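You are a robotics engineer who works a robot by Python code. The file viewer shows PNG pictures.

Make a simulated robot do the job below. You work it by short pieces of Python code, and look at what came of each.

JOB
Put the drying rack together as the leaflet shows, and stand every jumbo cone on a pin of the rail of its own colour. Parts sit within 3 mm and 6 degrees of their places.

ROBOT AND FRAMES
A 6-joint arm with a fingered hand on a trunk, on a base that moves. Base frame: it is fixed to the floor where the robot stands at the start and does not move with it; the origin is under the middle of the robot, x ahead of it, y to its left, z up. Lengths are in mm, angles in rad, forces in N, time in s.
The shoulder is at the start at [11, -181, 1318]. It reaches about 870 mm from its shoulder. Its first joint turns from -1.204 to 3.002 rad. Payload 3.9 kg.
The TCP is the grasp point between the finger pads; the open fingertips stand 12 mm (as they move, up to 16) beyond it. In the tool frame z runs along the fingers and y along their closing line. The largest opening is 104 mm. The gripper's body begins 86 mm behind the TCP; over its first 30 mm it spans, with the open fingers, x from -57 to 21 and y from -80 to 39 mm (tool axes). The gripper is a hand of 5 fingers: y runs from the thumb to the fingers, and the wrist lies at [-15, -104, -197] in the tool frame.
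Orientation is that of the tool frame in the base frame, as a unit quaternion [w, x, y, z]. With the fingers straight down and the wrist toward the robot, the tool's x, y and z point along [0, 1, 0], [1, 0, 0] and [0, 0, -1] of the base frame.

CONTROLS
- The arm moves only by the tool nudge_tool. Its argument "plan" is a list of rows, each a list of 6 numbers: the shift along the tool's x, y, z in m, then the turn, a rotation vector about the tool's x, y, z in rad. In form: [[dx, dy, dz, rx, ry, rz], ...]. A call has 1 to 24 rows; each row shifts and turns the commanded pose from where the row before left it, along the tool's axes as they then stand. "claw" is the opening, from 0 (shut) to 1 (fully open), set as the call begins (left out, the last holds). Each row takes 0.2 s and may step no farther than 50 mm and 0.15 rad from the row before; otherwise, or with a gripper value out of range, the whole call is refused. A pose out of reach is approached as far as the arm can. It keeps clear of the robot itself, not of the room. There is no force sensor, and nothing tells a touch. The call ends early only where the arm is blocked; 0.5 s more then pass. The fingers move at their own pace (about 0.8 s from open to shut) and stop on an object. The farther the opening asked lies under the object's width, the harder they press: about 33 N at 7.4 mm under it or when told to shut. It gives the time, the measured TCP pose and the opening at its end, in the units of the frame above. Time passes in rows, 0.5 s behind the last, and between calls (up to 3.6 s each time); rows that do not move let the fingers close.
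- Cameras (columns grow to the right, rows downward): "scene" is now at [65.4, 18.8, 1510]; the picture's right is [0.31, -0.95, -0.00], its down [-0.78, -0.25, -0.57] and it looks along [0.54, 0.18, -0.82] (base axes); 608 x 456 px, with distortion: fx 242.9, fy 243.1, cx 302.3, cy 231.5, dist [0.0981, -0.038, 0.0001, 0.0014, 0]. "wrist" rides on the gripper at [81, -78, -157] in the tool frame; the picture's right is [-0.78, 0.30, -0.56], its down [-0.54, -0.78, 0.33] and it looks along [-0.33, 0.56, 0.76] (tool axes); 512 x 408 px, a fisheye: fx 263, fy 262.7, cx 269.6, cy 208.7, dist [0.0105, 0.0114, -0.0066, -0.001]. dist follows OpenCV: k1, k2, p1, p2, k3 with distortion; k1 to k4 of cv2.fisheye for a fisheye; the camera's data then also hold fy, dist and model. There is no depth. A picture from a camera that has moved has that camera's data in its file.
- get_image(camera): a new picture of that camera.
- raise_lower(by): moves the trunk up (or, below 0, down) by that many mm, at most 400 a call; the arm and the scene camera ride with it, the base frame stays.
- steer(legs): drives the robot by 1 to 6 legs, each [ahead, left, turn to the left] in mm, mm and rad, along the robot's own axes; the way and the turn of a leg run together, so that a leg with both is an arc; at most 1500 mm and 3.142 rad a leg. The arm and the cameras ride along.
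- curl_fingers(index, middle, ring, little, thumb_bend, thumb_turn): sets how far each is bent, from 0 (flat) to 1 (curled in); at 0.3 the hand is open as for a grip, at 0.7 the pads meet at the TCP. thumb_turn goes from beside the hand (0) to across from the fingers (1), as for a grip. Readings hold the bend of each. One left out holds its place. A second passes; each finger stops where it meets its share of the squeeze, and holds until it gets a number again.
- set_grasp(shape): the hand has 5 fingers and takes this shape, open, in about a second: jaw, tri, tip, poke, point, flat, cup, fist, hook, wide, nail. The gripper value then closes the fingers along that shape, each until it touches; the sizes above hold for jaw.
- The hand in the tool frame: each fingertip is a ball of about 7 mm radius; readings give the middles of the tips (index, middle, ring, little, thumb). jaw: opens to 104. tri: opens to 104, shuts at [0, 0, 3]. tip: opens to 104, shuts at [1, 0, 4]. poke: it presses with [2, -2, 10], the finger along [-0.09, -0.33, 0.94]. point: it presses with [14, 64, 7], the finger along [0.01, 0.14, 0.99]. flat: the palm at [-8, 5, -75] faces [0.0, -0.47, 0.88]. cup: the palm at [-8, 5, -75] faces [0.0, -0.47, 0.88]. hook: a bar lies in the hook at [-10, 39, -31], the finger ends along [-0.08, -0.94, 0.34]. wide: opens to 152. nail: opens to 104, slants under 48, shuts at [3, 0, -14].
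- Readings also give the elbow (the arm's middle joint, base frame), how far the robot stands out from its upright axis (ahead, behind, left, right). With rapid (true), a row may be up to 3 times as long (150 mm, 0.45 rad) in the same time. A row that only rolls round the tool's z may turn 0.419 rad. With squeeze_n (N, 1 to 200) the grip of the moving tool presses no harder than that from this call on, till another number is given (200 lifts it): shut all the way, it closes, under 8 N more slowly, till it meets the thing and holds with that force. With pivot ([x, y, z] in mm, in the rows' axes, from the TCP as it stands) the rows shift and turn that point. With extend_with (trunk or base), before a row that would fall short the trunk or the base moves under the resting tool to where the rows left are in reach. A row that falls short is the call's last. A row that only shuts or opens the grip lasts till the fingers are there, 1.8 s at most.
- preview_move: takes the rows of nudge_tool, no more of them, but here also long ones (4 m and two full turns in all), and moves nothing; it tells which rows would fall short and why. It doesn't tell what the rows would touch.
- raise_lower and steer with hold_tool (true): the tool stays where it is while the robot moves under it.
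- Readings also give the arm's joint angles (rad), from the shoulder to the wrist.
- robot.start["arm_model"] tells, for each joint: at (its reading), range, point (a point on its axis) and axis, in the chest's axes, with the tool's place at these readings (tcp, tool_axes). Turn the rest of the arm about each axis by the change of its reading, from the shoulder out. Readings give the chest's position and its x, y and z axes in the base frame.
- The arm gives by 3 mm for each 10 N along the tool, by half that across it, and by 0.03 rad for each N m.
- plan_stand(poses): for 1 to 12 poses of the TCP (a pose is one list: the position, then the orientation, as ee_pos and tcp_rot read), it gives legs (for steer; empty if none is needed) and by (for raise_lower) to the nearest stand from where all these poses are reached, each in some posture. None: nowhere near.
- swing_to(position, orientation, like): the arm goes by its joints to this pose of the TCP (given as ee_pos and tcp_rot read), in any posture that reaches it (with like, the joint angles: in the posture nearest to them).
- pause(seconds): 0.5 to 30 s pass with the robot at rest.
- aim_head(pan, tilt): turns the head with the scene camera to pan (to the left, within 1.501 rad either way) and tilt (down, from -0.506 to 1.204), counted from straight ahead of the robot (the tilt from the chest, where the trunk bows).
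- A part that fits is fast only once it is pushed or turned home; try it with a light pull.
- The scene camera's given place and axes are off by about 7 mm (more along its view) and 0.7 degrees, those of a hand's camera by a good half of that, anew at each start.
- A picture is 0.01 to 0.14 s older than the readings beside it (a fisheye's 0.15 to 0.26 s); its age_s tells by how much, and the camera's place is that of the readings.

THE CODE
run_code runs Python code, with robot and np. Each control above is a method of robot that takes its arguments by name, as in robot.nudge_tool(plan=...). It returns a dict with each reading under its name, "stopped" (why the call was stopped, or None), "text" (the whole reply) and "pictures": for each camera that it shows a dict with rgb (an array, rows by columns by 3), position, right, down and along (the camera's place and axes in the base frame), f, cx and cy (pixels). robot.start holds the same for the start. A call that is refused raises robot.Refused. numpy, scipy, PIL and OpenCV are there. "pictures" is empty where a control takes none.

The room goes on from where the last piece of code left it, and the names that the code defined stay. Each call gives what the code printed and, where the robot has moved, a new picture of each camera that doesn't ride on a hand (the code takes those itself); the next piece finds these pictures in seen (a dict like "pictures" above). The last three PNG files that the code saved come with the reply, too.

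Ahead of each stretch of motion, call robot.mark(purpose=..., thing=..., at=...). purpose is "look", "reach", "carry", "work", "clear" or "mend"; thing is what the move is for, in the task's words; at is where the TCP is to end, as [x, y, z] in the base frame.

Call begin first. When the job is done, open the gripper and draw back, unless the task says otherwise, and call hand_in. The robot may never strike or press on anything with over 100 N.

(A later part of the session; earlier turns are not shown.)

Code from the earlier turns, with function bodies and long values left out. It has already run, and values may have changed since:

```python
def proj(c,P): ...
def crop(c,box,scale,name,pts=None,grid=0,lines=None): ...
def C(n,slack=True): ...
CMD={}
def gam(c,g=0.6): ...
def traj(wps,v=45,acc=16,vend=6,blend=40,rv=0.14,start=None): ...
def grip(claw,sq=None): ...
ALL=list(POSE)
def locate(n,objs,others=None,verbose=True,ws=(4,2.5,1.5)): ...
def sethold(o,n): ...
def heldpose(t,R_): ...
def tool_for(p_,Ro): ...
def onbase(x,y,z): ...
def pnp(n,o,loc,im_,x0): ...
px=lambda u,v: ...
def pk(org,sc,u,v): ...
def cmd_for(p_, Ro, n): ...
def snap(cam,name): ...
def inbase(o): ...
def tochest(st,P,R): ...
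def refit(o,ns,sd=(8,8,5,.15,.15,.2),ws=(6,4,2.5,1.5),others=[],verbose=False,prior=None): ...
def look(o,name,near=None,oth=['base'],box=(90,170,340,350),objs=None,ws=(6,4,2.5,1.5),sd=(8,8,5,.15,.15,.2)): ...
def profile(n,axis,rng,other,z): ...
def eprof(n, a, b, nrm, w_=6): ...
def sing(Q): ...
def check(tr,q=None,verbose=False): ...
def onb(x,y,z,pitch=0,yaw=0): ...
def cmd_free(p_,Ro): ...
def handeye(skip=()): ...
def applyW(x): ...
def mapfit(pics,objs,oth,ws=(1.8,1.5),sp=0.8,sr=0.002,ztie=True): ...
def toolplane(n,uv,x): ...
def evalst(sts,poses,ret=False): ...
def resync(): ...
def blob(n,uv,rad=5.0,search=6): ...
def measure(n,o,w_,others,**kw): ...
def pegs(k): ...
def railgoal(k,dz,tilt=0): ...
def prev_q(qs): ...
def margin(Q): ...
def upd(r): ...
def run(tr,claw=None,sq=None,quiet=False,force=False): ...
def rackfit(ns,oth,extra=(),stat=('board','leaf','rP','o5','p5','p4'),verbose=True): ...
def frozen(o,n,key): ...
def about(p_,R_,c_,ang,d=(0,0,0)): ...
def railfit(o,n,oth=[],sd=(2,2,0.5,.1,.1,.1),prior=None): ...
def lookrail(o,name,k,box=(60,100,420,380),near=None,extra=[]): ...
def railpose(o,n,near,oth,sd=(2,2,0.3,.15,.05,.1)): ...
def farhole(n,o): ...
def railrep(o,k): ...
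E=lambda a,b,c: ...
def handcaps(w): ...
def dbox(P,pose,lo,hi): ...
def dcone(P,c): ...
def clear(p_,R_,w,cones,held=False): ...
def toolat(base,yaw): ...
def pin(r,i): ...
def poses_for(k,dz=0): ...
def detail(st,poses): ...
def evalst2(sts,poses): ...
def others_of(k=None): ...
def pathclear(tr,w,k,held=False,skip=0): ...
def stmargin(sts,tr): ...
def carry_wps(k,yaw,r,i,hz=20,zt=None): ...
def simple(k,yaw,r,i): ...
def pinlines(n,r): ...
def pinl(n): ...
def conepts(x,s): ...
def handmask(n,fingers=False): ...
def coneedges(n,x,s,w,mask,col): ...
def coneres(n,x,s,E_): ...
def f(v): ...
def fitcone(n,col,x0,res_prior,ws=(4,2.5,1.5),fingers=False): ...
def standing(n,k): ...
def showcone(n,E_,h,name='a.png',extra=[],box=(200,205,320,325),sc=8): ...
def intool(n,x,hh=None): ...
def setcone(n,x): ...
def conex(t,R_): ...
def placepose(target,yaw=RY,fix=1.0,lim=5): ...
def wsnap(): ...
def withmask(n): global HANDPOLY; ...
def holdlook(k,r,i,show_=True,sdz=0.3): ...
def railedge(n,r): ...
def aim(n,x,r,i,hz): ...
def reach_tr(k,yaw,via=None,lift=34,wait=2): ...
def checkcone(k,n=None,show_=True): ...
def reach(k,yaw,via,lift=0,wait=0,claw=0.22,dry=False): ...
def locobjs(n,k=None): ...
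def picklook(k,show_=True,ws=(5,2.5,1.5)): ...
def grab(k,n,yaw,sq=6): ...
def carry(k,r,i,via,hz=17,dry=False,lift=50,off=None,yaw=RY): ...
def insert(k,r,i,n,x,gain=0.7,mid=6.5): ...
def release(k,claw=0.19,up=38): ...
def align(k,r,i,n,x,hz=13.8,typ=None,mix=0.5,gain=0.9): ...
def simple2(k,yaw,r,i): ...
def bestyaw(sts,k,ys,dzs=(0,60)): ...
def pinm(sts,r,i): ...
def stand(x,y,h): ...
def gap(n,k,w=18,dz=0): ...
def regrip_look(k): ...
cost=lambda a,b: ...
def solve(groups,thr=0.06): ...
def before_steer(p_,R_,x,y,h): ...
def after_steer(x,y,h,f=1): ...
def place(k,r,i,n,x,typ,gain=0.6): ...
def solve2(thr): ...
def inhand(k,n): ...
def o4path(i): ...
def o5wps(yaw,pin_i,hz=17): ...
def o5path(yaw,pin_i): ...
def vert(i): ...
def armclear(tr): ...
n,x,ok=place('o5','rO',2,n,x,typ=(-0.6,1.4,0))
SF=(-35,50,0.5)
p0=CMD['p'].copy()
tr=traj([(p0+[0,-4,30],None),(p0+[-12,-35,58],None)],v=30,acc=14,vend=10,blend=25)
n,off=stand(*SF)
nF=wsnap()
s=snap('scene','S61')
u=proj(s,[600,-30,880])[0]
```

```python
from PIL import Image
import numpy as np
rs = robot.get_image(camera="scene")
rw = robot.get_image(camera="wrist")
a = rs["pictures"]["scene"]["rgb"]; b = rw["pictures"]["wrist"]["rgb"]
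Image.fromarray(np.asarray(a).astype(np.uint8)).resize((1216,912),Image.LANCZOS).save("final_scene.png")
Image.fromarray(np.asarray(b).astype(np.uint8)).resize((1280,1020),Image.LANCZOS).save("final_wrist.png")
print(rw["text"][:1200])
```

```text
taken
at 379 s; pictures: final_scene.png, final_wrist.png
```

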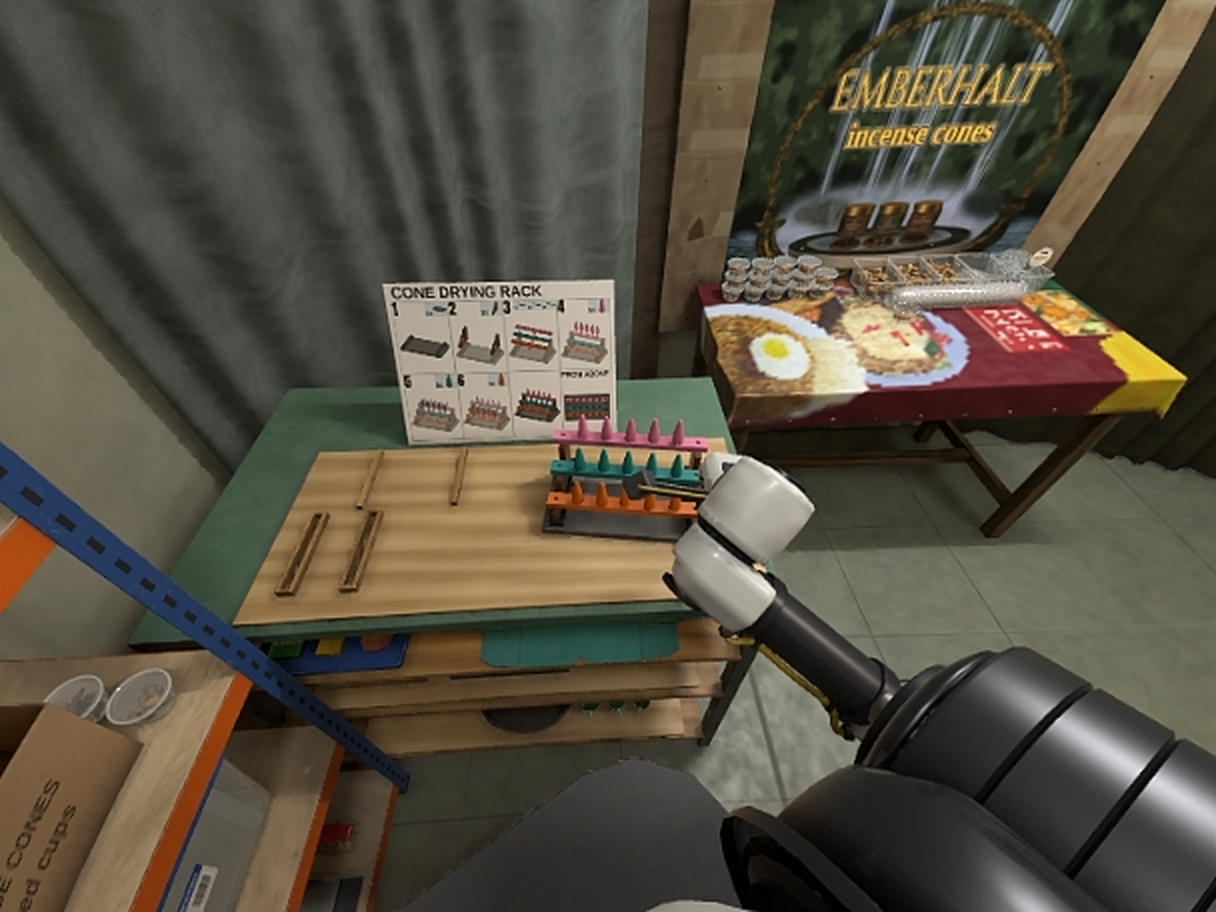

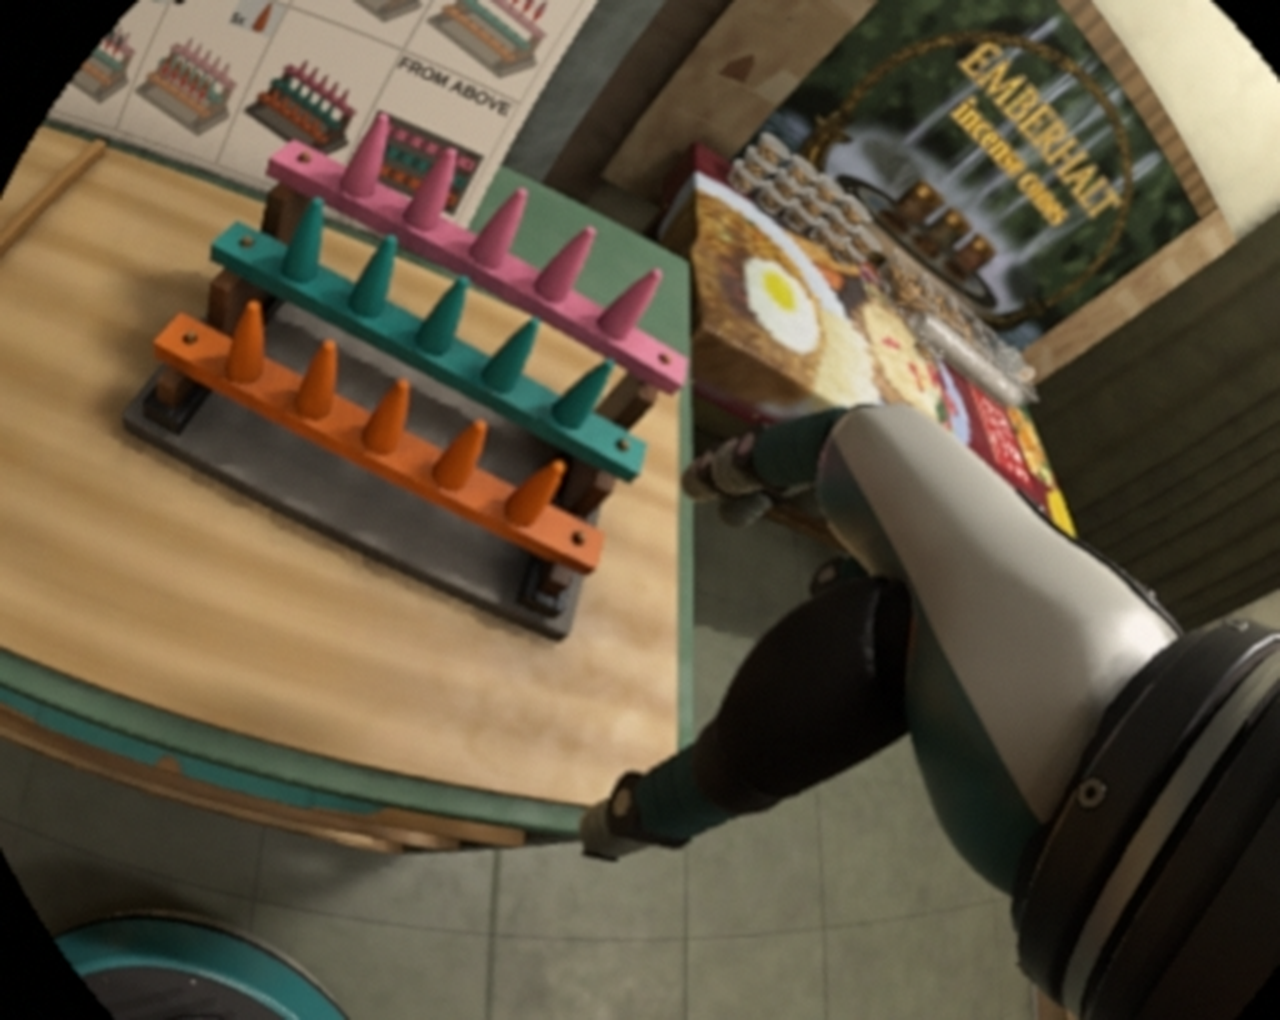

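Request:
hand_in()

```text
Handed in.
```

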